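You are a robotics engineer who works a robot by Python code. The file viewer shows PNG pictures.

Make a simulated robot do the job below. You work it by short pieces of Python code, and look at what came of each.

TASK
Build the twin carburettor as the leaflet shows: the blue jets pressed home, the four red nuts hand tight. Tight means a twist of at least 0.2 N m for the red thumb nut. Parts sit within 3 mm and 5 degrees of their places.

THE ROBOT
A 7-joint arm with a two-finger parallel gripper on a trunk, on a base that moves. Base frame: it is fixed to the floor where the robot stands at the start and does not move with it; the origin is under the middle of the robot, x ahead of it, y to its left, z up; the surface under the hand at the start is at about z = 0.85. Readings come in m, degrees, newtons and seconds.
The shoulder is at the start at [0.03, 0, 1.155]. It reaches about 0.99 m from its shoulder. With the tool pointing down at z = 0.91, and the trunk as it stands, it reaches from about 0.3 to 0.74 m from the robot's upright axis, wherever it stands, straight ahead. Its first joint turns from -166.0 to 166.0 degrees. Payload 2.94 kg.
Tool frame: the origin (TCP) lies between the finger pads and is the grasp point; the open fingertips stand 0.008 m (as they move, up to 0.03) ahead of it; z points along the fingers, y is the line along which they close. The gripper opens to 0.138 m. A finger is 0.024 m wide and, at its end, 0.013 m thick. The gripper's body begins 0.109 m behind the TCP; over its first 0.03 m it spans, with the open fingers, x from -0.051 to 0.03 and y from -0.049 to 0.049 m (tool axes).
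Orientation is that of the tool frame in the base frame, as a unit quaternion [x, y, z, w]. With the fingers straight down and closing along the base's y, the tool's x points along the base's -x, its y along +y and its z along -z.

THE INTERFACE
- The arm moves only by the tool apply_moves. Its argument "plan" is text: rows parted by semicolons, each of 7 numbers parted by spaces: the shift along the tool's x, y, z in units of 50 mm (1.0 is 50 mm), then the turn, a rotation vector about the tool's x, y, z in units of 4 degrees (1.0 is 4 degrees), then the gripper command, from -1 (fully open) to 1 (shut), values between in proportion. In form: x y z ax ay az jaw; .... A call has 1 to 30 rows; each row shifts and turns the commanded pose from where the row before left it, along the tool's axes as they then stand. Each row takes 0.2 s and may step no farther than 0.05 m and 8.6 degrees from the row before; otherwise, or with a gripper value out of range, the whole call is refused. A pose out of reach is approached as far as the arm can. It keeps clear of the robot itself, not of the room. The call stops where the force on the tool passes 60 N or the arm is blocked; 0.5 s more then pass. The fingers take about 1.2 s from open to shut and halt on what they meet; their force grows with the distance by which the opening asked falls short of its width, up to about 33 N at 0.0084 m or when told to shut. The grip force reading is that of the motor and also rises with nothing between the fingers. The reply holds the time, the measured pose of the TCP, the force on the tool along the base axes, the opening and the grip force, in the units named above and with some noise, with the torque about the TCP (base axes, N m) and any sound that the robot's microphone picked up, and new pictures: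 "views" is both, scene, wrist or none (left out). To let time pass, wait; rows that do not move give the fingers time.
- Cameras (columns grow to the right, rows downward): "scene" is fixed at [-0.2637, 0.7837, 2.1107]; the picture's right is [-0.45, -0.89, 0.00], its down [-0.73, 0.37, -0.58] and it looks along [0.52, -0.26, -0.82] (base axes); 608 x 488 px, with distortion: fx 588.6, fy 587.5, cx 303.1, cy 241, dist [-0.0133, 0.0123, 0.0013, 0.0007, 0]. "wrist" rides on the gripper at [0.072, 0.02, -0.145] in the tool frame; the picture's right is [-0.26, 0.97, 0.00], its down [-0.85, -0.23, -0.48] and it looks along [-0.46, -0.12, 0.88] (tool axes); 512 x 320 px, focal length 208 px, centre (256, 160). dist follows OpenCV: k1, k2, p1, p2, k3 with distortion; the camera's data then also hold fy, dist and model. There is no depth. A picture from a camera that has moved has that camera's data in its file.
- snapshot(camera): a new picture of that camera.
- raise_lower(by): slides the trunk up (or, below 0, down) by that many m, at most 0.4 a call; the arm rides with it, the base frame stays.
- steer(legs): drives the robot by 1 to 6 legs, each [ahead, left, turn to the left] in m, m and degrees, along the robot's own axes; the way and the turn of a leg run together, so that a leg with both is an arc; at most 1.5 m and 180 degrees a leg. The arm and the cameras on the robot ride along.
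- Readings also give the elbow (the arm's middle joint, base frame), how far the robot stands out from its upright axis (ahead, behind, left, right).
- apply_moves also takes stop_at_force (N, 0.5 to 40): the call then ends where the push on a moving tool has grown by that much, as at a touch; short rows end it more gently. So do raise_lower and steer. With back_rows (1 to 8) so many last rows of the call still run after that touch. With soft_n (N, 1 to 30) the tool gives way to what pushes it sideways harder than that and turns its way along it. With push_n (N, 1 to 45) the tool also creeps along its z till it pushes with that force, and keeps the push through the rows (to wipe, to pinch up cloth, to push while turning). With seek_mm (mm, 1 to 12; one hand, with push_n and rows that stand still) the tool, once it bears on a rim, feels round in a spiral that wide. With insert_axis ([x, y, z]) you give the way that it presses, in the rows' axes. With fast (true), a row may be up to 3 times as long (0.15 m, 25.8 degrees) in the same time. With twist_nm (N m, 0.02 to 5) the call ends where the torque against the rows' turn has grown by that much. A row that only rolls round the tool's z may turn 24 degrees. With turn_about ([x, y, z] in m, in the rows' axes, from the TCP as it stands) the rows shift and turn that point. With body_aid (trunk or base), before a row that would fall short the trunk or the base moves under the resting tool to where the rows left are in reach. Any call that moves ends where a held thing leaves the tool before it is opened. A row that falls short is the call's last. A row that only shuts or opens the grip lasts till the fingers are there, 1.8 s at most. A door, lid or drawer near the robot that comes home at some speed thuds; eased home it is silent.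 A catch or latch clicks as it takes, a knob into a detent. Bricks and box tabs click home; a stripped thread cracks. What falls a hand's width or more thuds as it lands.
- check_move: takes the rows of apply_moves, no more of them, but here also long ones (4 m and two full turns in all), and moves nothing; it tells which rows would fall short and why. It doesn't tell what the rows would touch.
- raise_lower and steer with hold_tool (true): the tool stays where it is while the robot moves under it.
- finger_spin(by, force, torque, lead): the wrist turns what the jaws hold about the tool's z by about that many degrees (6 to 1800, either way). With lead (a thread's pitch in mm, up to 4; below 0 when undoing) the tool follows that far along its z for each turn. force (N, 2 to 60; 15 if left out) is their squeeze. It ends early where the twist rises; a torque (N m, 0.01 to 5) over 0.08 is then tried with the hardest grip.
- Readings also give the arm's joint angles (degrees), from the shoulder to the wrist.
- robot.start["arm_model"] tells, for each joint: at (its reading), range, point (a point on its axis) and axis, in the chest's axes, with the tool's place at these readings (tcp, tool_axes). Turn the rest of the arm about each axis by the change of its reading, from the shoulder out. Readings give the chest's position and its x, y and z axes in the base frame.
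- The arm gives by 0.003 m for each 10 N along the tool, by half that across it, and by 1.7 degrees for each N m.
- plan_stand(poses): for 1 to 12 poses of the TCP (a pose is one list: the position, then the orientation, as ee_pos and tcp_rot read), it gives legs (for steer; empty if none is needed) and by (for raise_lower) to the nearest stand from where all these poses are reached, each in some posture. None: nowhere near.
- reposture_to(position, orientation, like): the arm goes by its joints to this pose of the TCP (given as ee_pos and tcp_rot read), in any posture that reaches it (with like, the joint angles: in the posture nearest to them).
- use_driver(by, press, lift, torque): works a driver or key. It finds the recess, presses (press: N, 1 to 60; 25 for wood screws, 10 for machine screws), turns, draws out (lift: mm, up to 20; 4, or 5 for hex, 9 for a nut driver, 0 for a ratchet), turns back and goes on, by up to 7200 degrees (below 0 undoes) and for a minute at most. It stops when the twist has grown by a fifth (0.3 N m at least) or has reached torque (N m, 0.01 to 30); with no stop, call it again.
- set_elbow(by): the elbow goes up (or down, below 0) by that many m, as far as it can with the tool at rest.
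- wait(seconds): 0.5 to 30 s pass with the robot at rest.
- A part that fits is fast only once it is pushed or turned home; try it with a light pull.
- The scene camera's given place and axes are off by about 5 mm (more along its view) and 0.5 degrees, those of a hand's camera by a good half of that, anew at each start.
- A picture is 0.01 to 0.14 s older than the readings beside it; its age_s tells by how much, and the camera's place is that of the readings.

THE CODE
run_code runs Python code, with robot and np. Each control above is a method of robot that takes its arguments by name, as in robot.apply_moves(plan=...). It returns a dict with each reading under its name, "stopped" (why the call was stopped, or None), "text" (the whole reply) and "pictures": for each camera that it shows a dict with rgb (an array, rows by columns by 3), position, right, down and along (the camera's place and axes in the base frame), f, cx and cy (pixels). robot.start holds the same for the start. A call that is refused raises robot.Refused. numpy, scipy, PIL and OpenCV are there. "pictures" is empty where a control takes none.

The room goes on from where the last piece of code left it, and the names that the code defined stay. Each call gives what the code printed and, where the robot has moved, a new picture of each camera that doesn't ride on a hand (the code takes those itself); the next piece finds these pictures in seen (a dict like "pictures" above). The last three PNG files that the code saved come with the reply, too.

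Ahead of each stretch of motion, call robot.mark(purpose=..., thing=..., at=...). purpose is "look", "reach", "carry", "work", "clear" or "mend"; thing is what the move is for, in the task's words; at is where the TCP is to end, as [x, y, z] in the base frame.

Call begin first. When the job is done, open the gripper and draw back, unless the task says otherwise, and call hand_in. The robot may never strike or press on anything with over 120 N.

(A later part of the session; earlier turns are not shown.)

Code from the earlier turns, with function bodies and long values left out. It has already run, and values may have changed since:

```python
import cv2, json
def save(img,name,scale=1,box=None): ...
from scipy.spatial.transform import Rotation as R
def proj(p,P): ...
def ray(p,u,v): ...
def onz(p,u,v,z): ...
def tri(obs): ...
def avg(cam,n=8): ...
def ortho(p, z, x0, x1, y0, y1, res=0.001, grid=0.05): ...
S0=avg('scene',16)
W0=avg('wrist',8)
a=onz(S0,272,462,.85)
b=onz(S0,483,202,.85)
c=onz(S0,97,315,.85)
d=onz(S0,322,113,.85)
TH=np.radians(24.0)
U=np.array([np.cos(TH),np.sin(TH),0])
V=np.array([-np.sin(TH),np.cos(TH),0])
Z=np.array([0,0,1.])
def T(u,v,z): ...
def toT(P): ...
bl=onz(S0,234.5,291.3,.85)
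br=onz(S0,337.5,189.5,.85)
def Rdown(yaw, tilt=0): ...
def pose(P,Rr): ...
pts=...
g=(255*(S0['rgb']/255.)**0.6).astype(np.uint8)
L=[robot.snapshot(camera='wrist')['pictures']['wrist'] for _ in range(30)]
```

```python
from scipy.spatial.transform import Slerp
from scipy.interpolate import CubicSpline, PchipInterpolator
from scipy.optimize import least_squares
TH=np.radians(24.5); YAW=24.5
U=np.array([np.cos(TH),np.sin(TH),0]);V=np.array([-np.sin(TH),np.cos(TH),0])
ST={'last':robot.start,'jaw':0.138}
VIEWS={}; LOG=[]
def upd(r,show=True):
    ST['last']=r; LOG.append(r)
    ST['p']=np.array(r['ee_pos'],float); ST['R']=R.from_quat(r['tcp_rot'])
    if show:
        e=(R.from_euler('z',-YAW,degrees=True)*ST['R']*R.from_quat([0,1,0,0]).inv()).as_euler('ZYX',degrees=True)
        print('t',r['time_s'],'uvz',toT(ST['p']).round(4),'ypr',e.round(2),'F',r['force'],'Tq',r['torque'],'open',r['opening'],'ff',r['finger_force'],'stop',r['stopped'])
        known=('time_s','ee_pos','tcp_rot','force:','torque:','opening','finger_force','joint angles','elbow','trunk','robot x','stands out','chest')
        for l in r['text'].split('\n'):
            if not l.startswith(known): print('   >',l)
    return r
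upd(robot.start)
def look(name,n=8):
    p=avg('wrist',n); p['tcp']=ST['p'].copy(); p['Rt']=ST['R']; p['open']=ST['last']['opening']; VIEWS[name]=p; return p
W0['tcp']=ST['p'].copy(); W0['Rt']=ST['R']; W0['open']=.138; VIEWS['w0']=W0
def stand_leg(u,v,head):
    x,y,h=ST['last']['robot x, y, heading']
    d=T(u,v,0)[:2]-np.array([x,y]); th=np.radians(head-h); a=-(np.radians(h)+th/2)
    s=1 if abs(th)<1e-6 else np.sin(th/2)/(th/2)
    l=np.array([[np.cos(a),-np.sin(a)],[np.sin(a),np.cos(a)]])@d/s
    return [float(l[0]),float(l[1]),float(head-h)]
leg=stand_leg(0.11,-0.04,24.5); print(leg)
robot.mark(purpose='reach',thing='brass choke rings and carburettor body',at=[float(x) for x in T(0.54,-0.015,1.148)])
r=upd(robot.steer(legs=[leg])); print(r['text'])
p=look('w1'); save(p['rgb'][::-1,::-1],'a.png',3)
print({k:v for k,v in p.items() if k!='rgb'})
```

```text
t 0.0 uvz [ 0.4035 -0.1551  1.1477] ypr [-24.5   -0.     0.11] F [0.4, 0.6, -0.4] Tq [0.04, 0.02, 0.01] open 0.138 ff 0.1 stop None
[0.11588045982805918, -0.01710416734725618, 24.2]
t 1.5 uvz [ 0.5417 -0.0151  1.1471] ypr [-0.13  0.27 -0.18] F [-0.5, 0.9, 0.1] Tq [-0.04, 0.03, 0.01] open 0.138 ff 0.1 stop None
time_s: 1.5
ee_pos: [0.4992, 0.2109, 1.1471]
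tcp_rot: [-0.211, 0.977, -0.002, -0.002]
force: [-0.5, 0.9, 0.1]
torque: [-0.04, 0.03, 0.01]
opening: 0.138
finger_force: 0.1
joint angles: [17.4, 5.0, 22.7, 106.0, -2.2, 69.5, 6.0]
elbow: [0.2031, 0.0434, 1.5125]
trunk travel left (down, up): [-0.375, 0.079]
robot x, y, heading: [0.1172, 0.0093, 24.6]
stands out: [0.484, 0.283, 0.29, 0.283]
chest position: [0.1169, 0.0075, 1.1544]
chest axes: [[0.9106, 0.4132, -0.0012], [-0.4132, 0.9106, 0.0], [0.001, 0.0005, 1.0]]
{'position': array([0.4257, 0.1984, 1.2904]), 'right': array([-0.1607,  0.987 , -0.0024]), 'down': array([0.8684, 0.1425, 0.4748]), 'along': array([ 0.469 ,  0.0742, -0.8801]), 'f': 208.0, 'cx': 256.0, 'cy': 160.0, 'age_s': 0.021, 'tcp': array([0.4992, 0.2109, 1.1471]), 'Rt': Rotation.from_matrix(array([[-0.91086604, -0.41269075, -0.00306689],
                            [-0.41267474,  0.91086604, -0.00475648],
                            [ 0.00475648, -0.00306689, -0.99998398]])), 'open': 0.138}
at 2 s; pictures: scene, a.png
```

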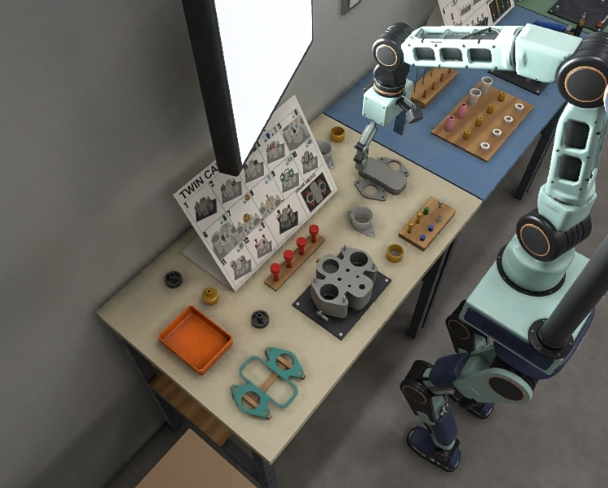

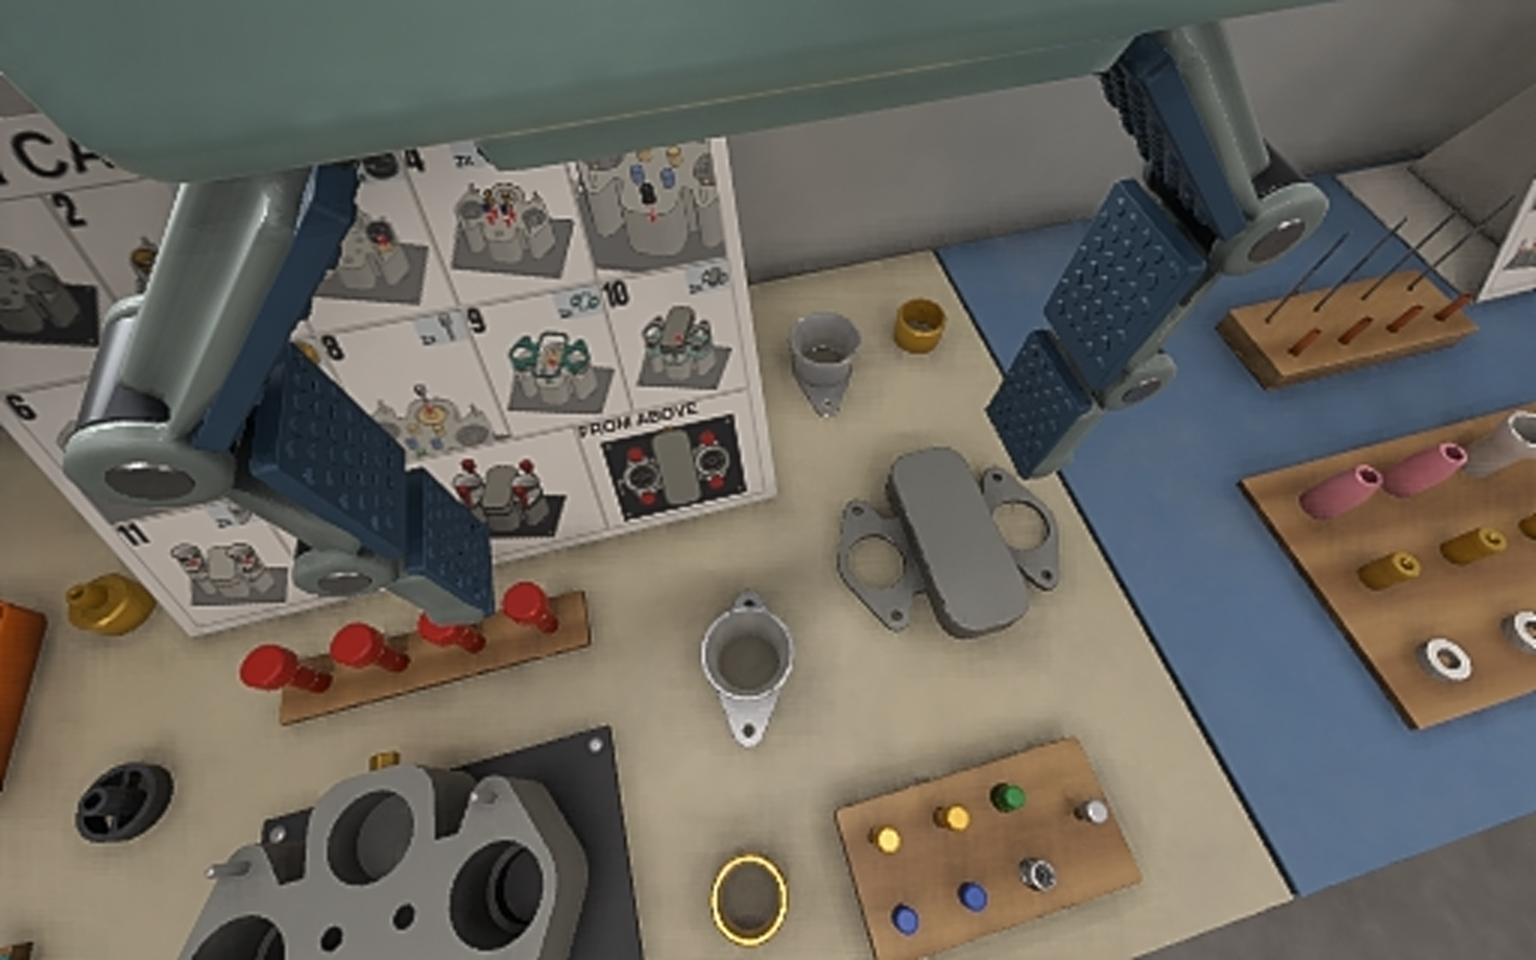

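```python
def jawcmd(o): return float(np.clip(1-o/0.069,-1,1))
def Rd(yaw=0,tilt=0): return Rdown(YAW+yaw,tilt)
def path_rows(wps,p0=None,R0=None,j0=None,vmax=0.04,wmax=7.5,acc=0.35,blend=0.04,vend=None):
    # wps: list of (pos, Rot or None, opening or None); smooth path with rounded corners
    p0=ST['p'] if p0 is None else p0; R0=ST['R'] if R0 is None else R0; j0=ST['jaw'] if j0 is None else j0
    Ps=[np.array(p0,float)];Rs=[R0];Js=[j0]
    for w in wps:
        Ps.append(np.array(w[0],float)); Rs.append(w[1] if len(w)>1 and w[1] is not None else Rs[-1]); Js.append(w[2] if len(w)>2 and w[2] is not None else Js[-1])
    X=np.array([np.r_[p,(r*R0.inv()).as_rotvec(),j] for p,r,j in zip(Ps,Rs,Js)])
    D=[X[0]]
    for i in range(1,len(X)-1):
        la=np.linalg.norm(X[i,:3]-X[i-1,:3]); lb=np.linalg.norm(X[i+1,:3]-X[i,:3])
        fa=min(blend/max(la,1e-6),.9 if i==1 else .5); fb=min(blend/max(lb,1e-6),.9 if i==len(X)-2 else .5)
        A=X[i]+(X[i-1]-X[i])*fa; B=X[i]+(X[i+1]-X[i])*fb
        D+=list(np.linspace(D[-1],A,40)[1:])
        D+=[(1-t)**2*A+2*t*(1-t)*X[i]+t*t*B for t in np.linspace(0,1,30)[1:]]
    D+=list(np.linspace(D[-1],X[-1],40)[1:]); D=np.array(D)
    dd=np.diff(D,axis=0)
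    c=np.maximum(np.linalg.norm(dd[:,:3],axis=1)/vmax,np.degrees(np.linalg.norm(dd[:,3:6],axis=1))/wmax)+1e-9
    s=np.r_[0,np.cumsum(c)]; L=s[-1]
    n=1
    while True:
        k=np.arange(n); v=np.minimum(1,np.minimum((k+1)*acc,(n-k)*(vend or acc)))
        if v.sum()>=L: break
        n+=1
    sk=np.cumsum(v)/v.sum()*L
    Q=np.stack([np.interp(sk,s,D[:,i]) for i in range(7)],1)
    rows=[];p=Ps[0];Rr=R0
    for q in Q:
        Rn=R.from_rotvec(q[3:6])*R0
        rows.append(np.r_[Rr.inv().apply(q[:3]-p)/0.05,np.degrees((Rr.inv()*Rn).as_rotvec())/4,jawcmd(q[6])]); p=q[:3];Rr=Rn
    return rows,Js[-1]
def fmt(rows): return '; '.join(' '.join('%.5f'%x for x in r) for r in rows)
def go(wps,check=True,kw={},**k):
    rows,j=path_rows(wps,**k)
    assert len(rows)<=30,len(rows)
    if check:
        c=robot.check_move(plan=fmt(rows)); t=c['text']
        if 'short' in t and 'none' not in t.lower() and 'no row' not in t.lower(): print('CHECK:',t); raise RuntimeError('short')
    r=robot.apply_moves(plan=fmt(rows),**kw); ST['jaw']=j
    upd(r); print('   rows',len(rows),'err mm',(toT(ST['p']-wps[-1][0])*1000).round(1),'J',r['joint angles']); return r
def mark(purpose,thing,at): robot.mark(purpose=purpose,thing=thing,at=[round(float(x),4) for x in at])
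tgt=T(0.69,0.20,1.02)
rows,_=path_rows([(tgt,Rd(0,27))]); c=robot.check_move(plan=fmt(rows)); print(len(rows),c)
```

```text
10 {'stopped': None, 'text': 'every row is in reach', 'every row is in reach': '', 'pictures': {}}
at 2 s; pictures: scene
```

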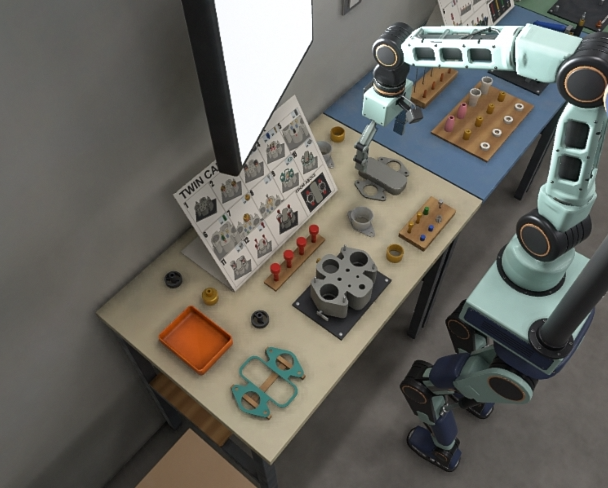

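```python
def go(wps,check=True,kw={},**k):
    rows,j=path_rows(wps,**k)
    assert len(rows)<=30,len(rows)
    if check:
        t=robot.check_move(plan=fmt(rows))['text']
        if 'every row is in reach' not in t: print('CHECK:',t); raise RuntimeError('short')
    r=robot.apply_moves(plan=fmt(rows),**kw); ST['jaw']=j
    upd(r); print('   rows',len(rows),'err mm',(toT(ST['p']-wps[-1][0])*1000).round(1),'J',r['joint angles']); return r
mark('look','leaflet',tgt)
go([(tgt,Rd(0,27))])
p=look('leaf',16); save(p['rgb'][::-1,::-1],'a.png',3)
save(p['rgb'][::-1,::-1],'b.png',6,(130,40,390,290))
for k,p in VIEWS.items():
    Rc=np.array([p['right'],p['down'],p['along']])
    print(k,p['Rt'].inv().apply(p['position']-p['tcp']).round(4),p['Rt'].inv().apply(Rc).round(4).tolist())
```

```text
t 4.0 uvz [0.6881 0.1991 1.0224] ypr [ -0.32 -26.99   0.13] F [-0.7, -0.2, -0.2] Tq [-0.02, 0.0, -0.02] open 0.138 ff 0.1 stop None
   > joints allow a turn about the tool's z of: [190.0, -250.0]
   rows 10 err mm [-1.9 -0.9  2.4] J [-18.0, 28.4, 15.0, 101.5, -39.4, 32.8, 60.2]
w0 [ 0.0721  0.021  -0.1435] [[-0.2635, 0.9647, 0.0003], [-0.8482, -0.2315, -0.4765], [-0.4596, -0.1259, 0.8793]]
w1 [ 0.0728  0.0185 -0.143 ] [[-0.2609, 0.9654, -0.0018], [-0.8475, -0.23, -0.4781], [-0.462, -0.1233, 0.8783]]
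leaf [ 0.074   0.0211 -0.1433] [[-0.2609, 0.9654, 0.0001], [-0.8493, -0.2295, -0.4752], [-0.4587, -0.124, 0.8798]]
at 4 s; pictures: scene, a.png, b.png
```

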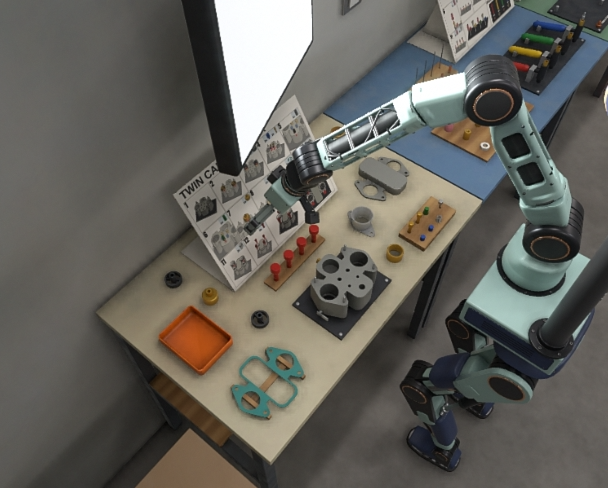

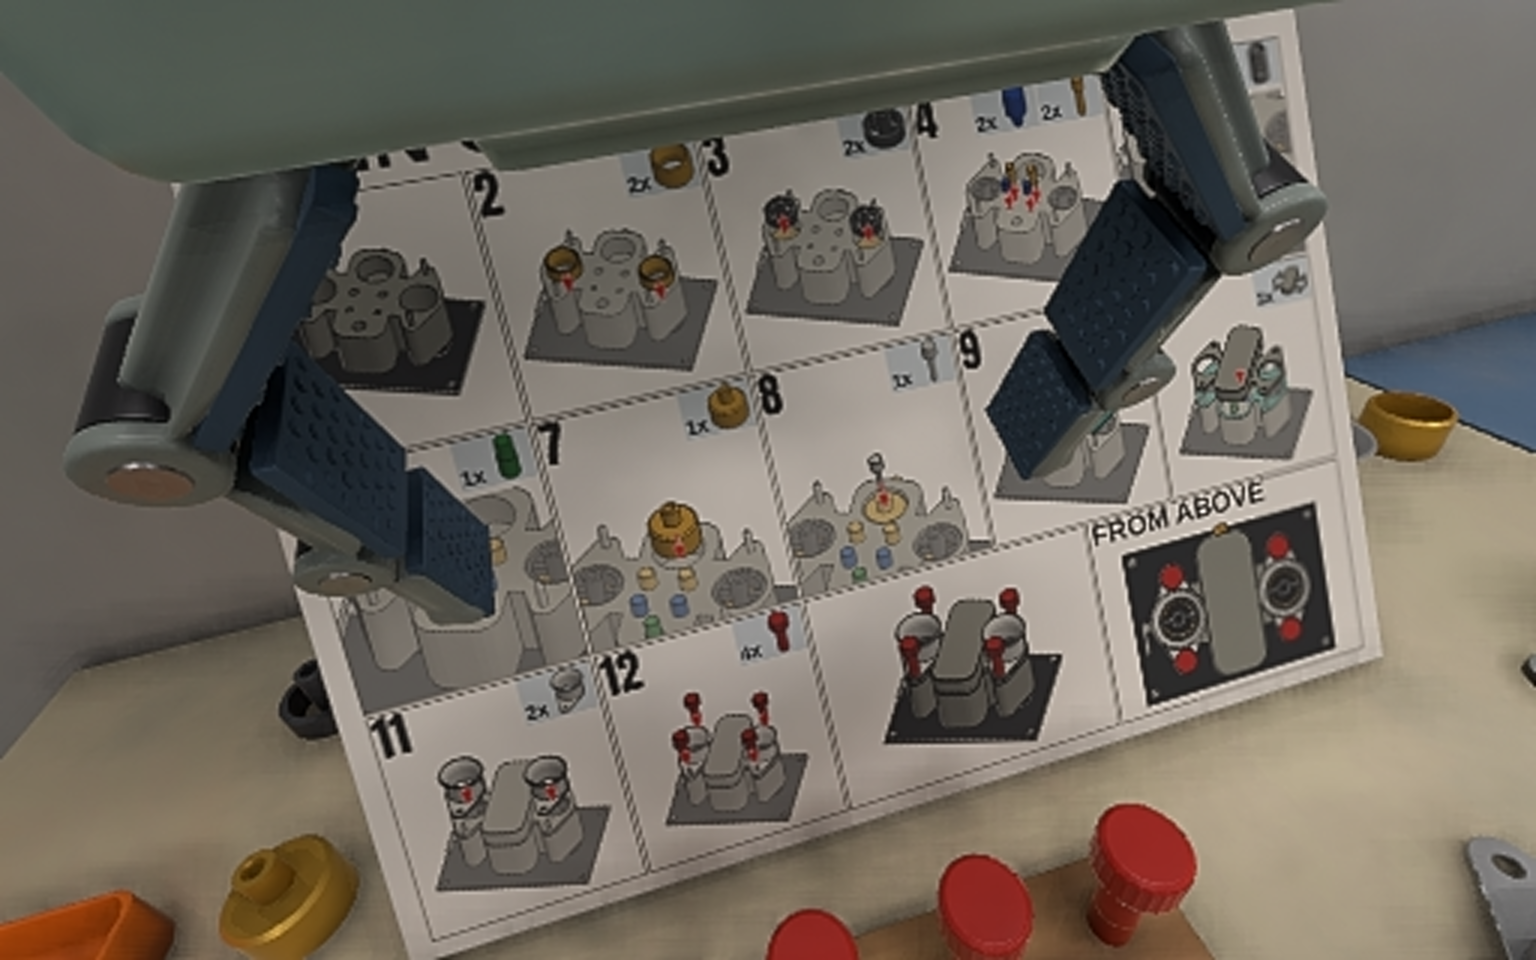

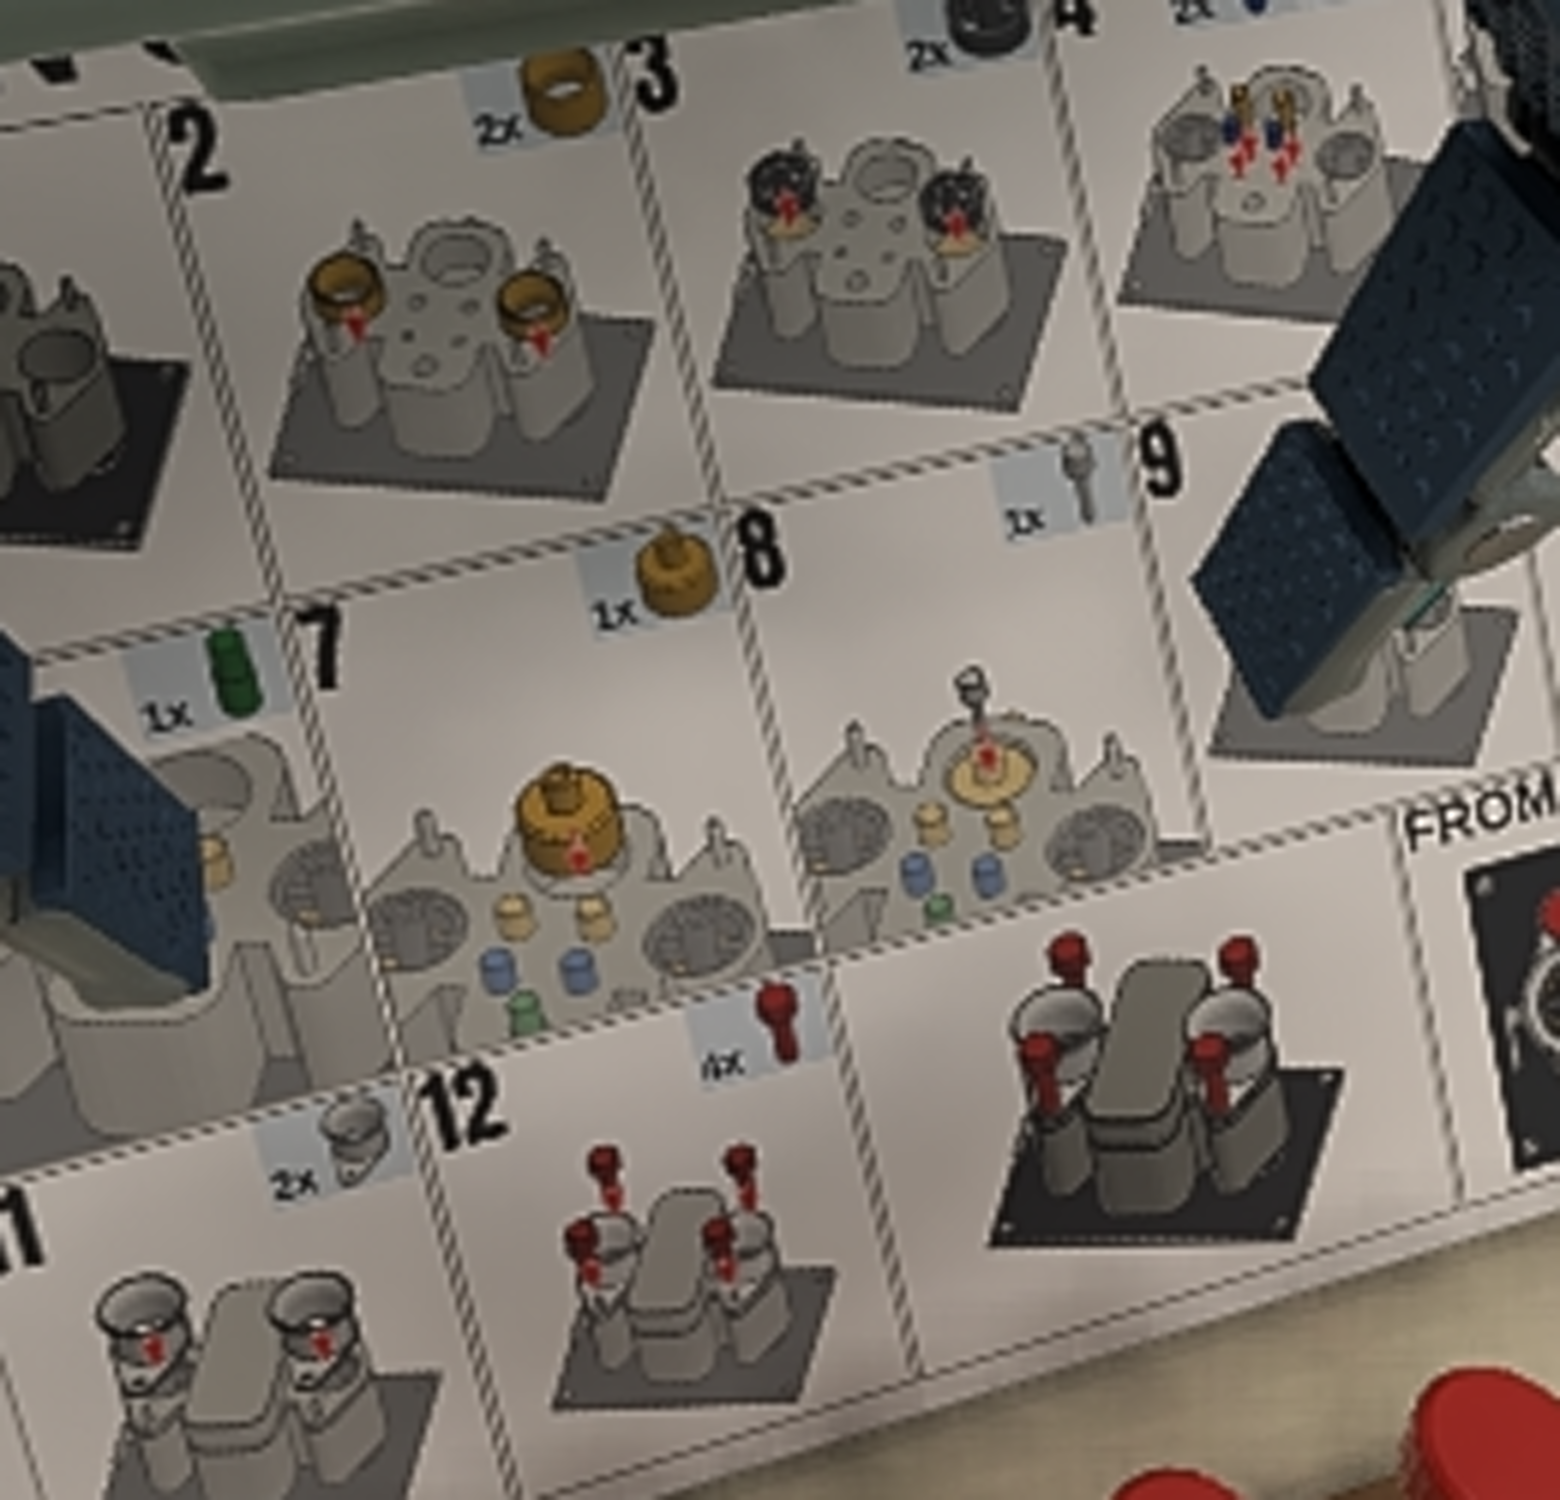

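```python
p=VIEWS['leaf']; im=p['rgb'][::-1,::-1]
# rectify leaflet
def planeview(p,O,A,B,w,h,res):
    a,b=np.meshgrid(np.arange(0,w,res),np.arange(0,h,res))
    uv=proj(p,O+a[...,None]*A+b[...,None]*B).astype(np.float32)
    return cv2.remap(p['rgb'],uv[...,0],uv[...,1],cv2.INTER_LANCZOS4)
Bv=-(0.152*U+0.257*Z); Bv/=np.linalg.norm(Bv); O=T(0.678,0.355,0.85)-0.297*Bv
gam=lambda im,g=.6:(255*(im/255.)**g).astype(np.uint8)
save(gam(planeview(p,O-0.29*V+0.19*Bv,-V,Bv,0.13,0.11,0.0001)),'a.png')
save(gam(planeview(p,O-0.16*V+0.02*Bv,-V,Bv,0.19,0.19,0.00014),.7),'b.png')
save(gam(planeview(VIEWS['w1'],O-0.22*V+0.0*Bv,-V,Bv,0.21,0.3,0.00025),.7),'c.png')
```

```text
at 4 s; pictures: a.png, b.png, c.png
```

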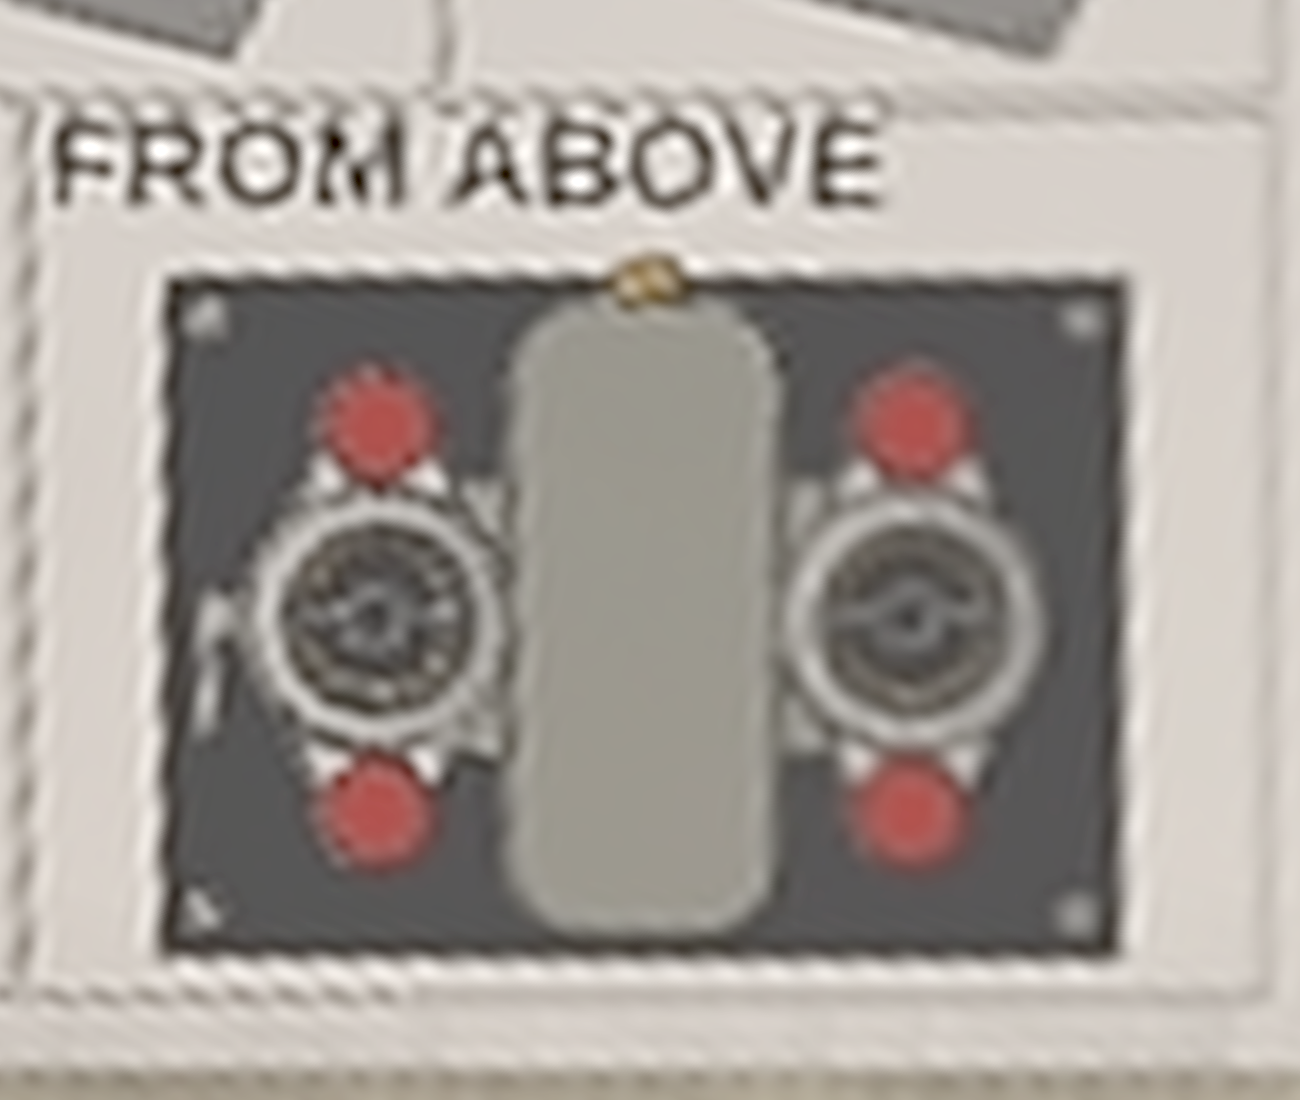

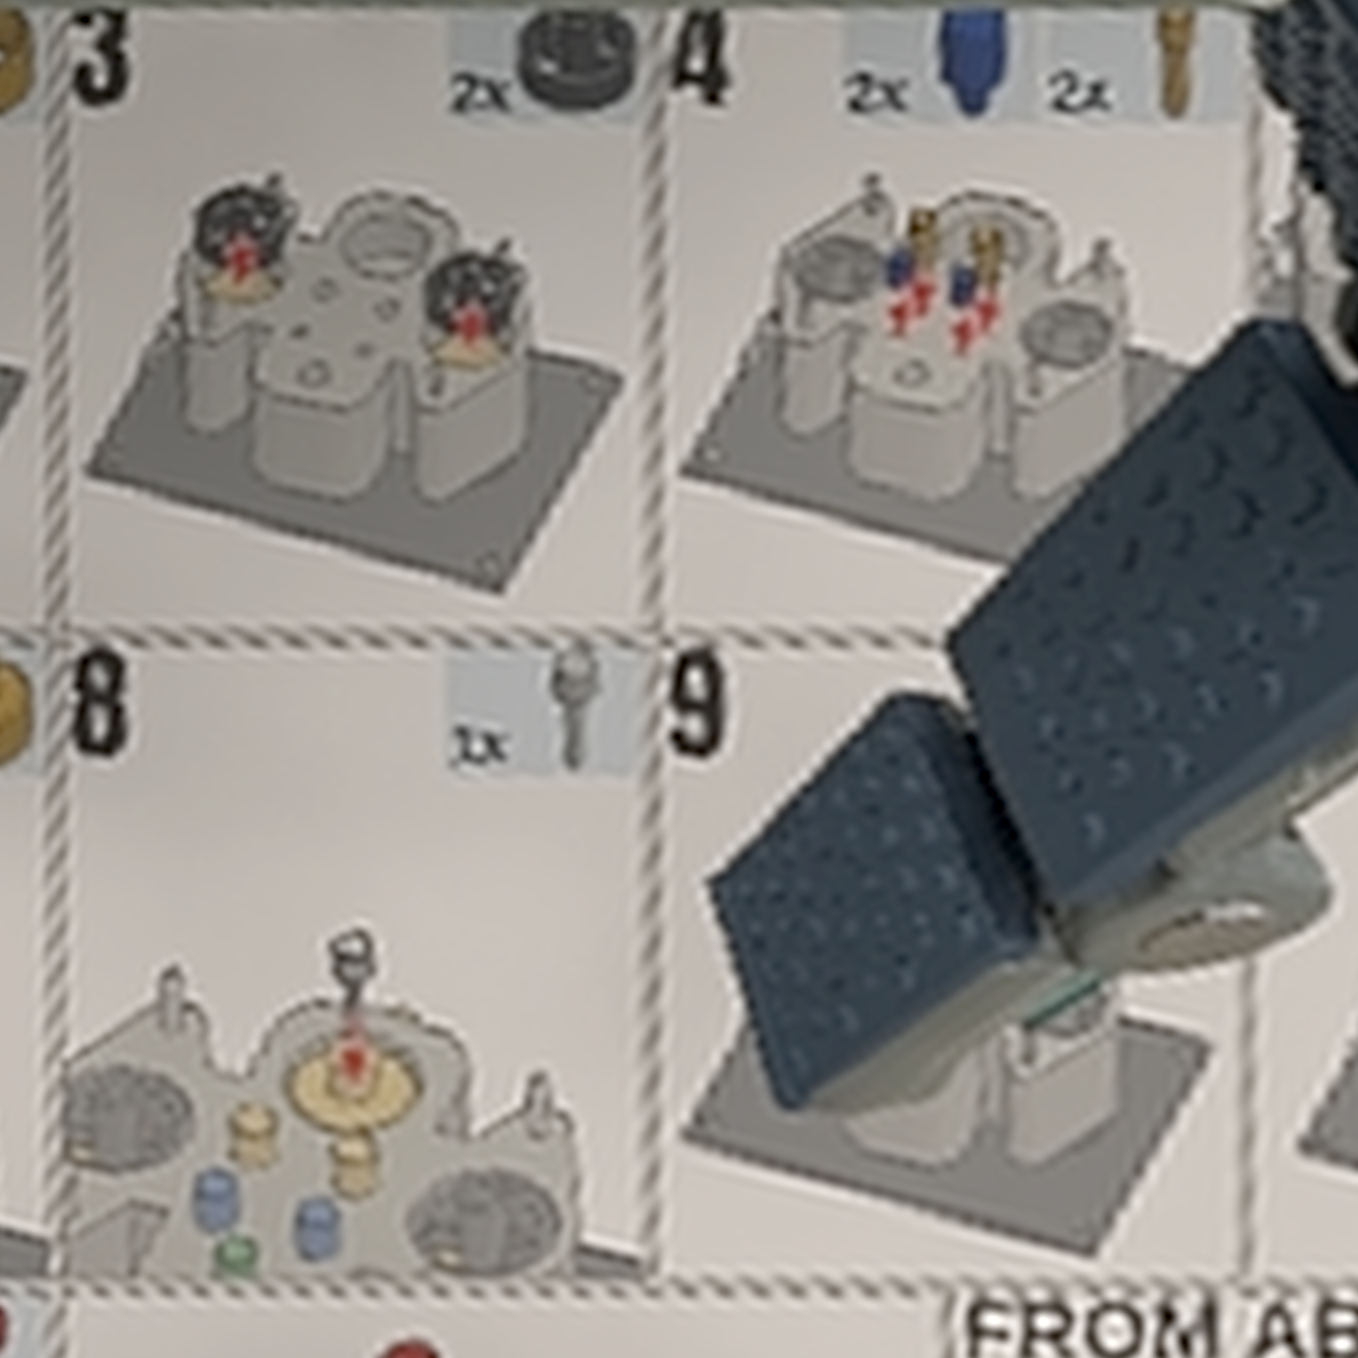

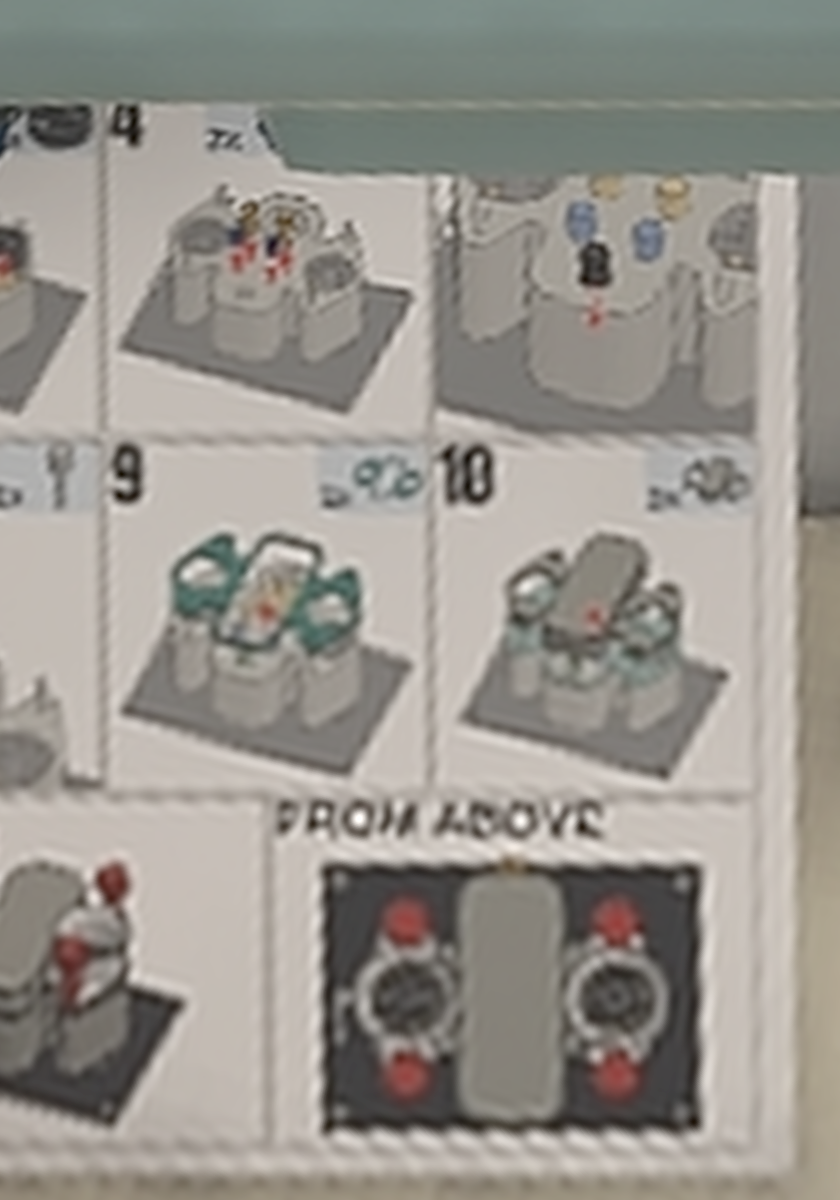

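```python
def fl(x,y,s=3,box=(0,0)):
    # pixel in a flipped, enlarged wrist picture -> raw pixel
    return 511-((x+.5)/s-.5+box[0]), 319-((y+.5)/s-.5+box[1])
def sc(x,y,s,box): return (x+.5)/s-.5+box[0],(y+.5)/s-.5+box[1]
b=(285,230)
w1=VIEWS['w1']
for n,s_,w_ in [('tubeL',(546,491),(331,939)),('tubeR',(627,401),(403,917)),('float',(457,361),(371,836)),('boreR',(739,291),(497,894))]:
    X,e=tri([(S0,*sc(*s_,10,b)),(w1,*fl(*w_))]); print(n,toT(X).round(4),e)
for n,s_ in dict(tubeL=(546,491),tubeR=(627,401),float=(457,361),boreR=(739,291),boreL=(442,618),jetL=(644,558),jetR=(727,466),pump=(771,566),sFL=(298,522),sFR=(597,202),sNL=(589,720),sNR=(882,388)).items():
    print(n,toT(onz(S0,*sc(*s_,10,b),0.925)).round(4))
for n,s_ in dict(FL=(126,738),NL=(558,1043),NR=(1016,503)).items(): print(n,toT(onz(S0,*sc(*s_,10,b),0.857)).round(4))
X,e=tri([(W0,*sc(1040,110,3,(0,0))),(w1,*fl(750,899))]); print('ringA',toT(X).round(4),e)
X,e=tri([(W0,*sc(1221,170,3,(0,0))),(w1,*fl(596,745))]); print('screwFR',toT(X).round(4),e)
X,e=tri([(W0,*sc(1066,250,3,(0,0))),(w1,*fl(749,731))]); print('horn hole',toT(X).round(4),e)
X,e=tri([(W0,*sc(897,161,3,(0,0))),(w1,*fl(905,920))]); print('jet1',toT(X).round(4),e)
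```

```text
tubeL [0.4724 0.2086 0.9373] [1.2, 1.2]
tubeR [0.4723 0.1768 0.9374] [1.2, 1.2]
float [0.5106 0.1925 0.9367] [1.0, 1.0]
boreR [0.4701 0.1344 0.9365] [1.0, 1.0]
tubeL [0.4752 0.202  0.925 ]
tubeR [0.4753 0.1697 0.925 ]
float [0.5137 0.1861 0.925 ]
boreR [0.4729 0.1274 0.925 ]
boreL [0.4733 0.2449 0.925 ]
jetL [0.4463 0.2024 0.925 ]
jetR [0.446  0.1696 0.925 ]
pump [0.4219 0.1855 0.925 ]
sFL [0.5155 0.2454 0.925 ]
sFR [0.5151 0.1279 0.925 ]
sNL [0.4305 0.2453 0.925 ]
sNR [0.43   0.1286 0.925 ]
FL [0.5348 0.2866 0.857 ]
NL [0.4044 0.2863 0.857 ]
NR [0.4043 0.0958 0.857 ]
ringA [0.4324 0.0223 0.8812] [0.2, 0.2]
screwFR [0.5339 0.0957 0.8683] [0.5, 0.5]
horn hole [0.5165 0.0018 0.8671] [0.9, 0.9]
jet1 [ 0.4017 -0.0551  0.8851] [0.6, 0.6]
at 4 s; pictures: none, as the robot has not moved
```

```python
CM=np.mean([p['Rt'].inv().apply(p['position']-p['tcp']) for p in VIEWS.values()],0)
CR=R.from_matrix(np.mean([p['Rt'].inv().apply(np.array([p['right'],p['down'],p['along']])).T for p in VIEWS.values()],0))
def camat(P,Rr):
    M=(Rr*CR).as_matrix()
    return dict(position=P+Rr.apply(CM),right=M[:,0],down=M[:,1],along=M[:,2],f=208.,cx=256.,cy=160.)
C0=np.array([0.471,0.193,0.937])
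KP={'tubeL':(0.002,.016),'tubeR':(0.002,-.016),'float':(.04,0),'boreL':(0,.058),'boreR':(0,-.058),'jetL':(-.027,.016),'jetR':(-.027,-.016),'pump':(-.051,0),'sFL':(.042,.058),'sFR':(.042,-.058),'sNL':(-.042,.058),'sNR':(-.042,-.058)}
ims=[]
for q in [(0.49,0.175,1.01),(0.50,0.175,1.0),(0.48,0.16,1.03),(0.49,0.15,1.0)]:
    c=camat(T(*q),Rd()); im=VIEWS['leaf']['rgb'].copy()
    for k,(a,b_) in KP.items():
        uv=proj(c,T(C0[0]+a,C0[1]+b_,C0[2])); cv2.circle(im,tuple(int(x) for x in uv),4,(255,0,255),-1)
    uv=proj(c,T(0.432,0.022,0.88)); cv2.circle(im,tuple(int(x) for x in uv),8,(0,255,0),-1)
    ims.append(im[::-1,::-1])
save(np.vstack([np.hstack(ims[:2]),np.hstack(ims[2:])]),'a.png',1.4)
```

```text
at 4 s; pictures: a.png
```

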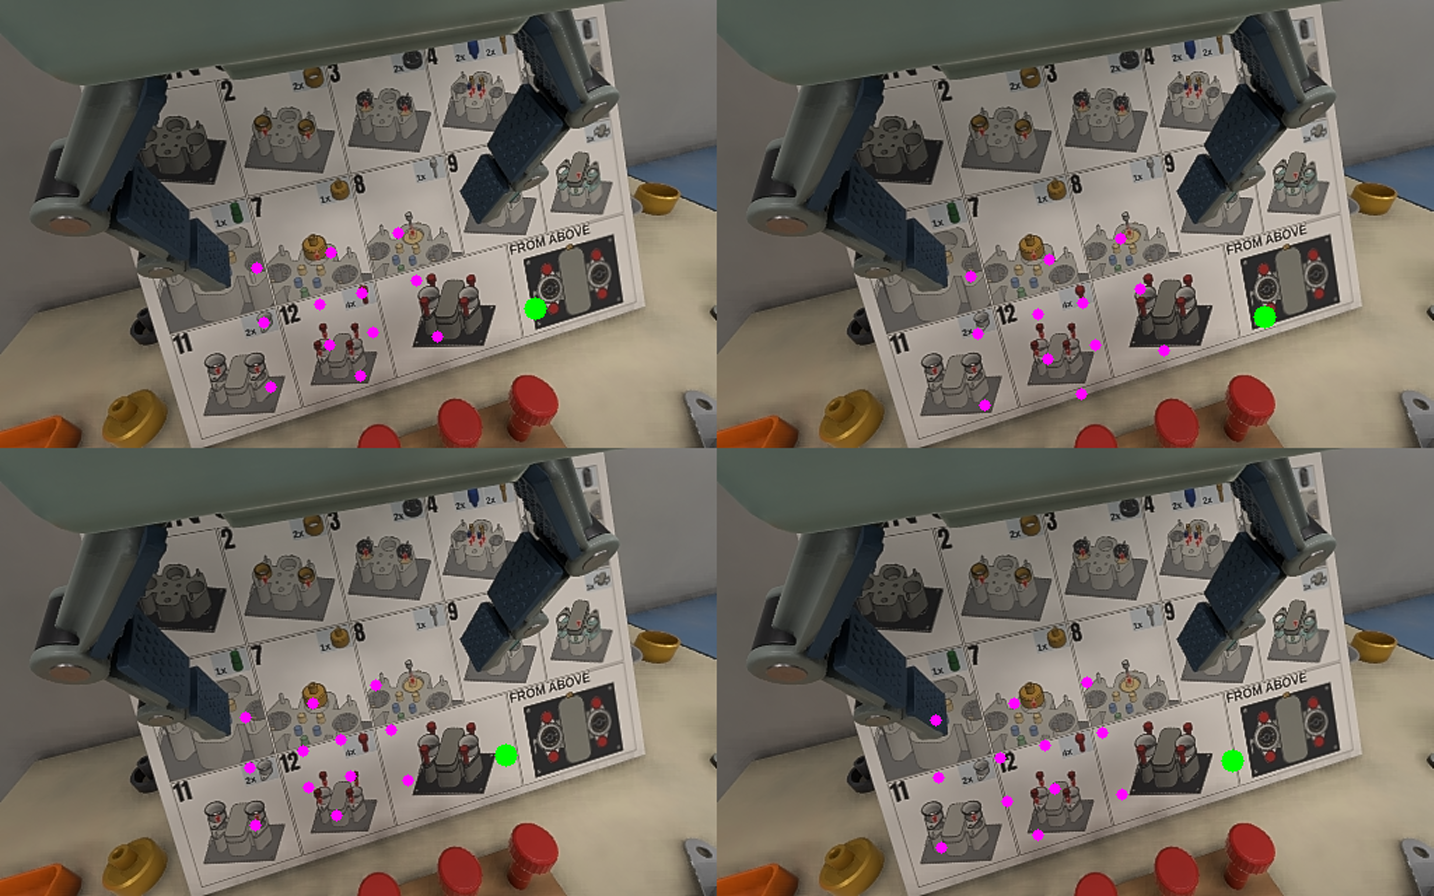

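```python
tgt=T(0.495,0.175,1.005)
mark('reach','first brass choke ring',tgt)
go([(tgt,Rd())])
p=look('carb1',16); save(p['rgb'][::-1,::-1],'a.png',3)
save(p['rgb'][::-1,::-1],'b.png',6,(140,110,380,320))
print(p['Rt'].inv().apply(p['position']-p['tcp']).round(4))
```

```text
t 5.8 uvz [0.4959 0.1754 1.0026] ypr [ 0.32 -0.47  0.01] F [-0.4, 0.2, -0.5] Tq [-0.03, -0.02, 0.0] open 0.138 ff 0.1 stop None
   > joints allow a turn about the tool's z of: [140.0, -260.0]
   rows 7 err mm [ 0.9  0.4 -2.4] J [-5.1, 19.2, 30.6, 116.3, -13.6, 47.5, 43.1]
[ 0.0717  0.0188 -0.1435]
at 6 s; pictures: scene, a.png, b.png
```

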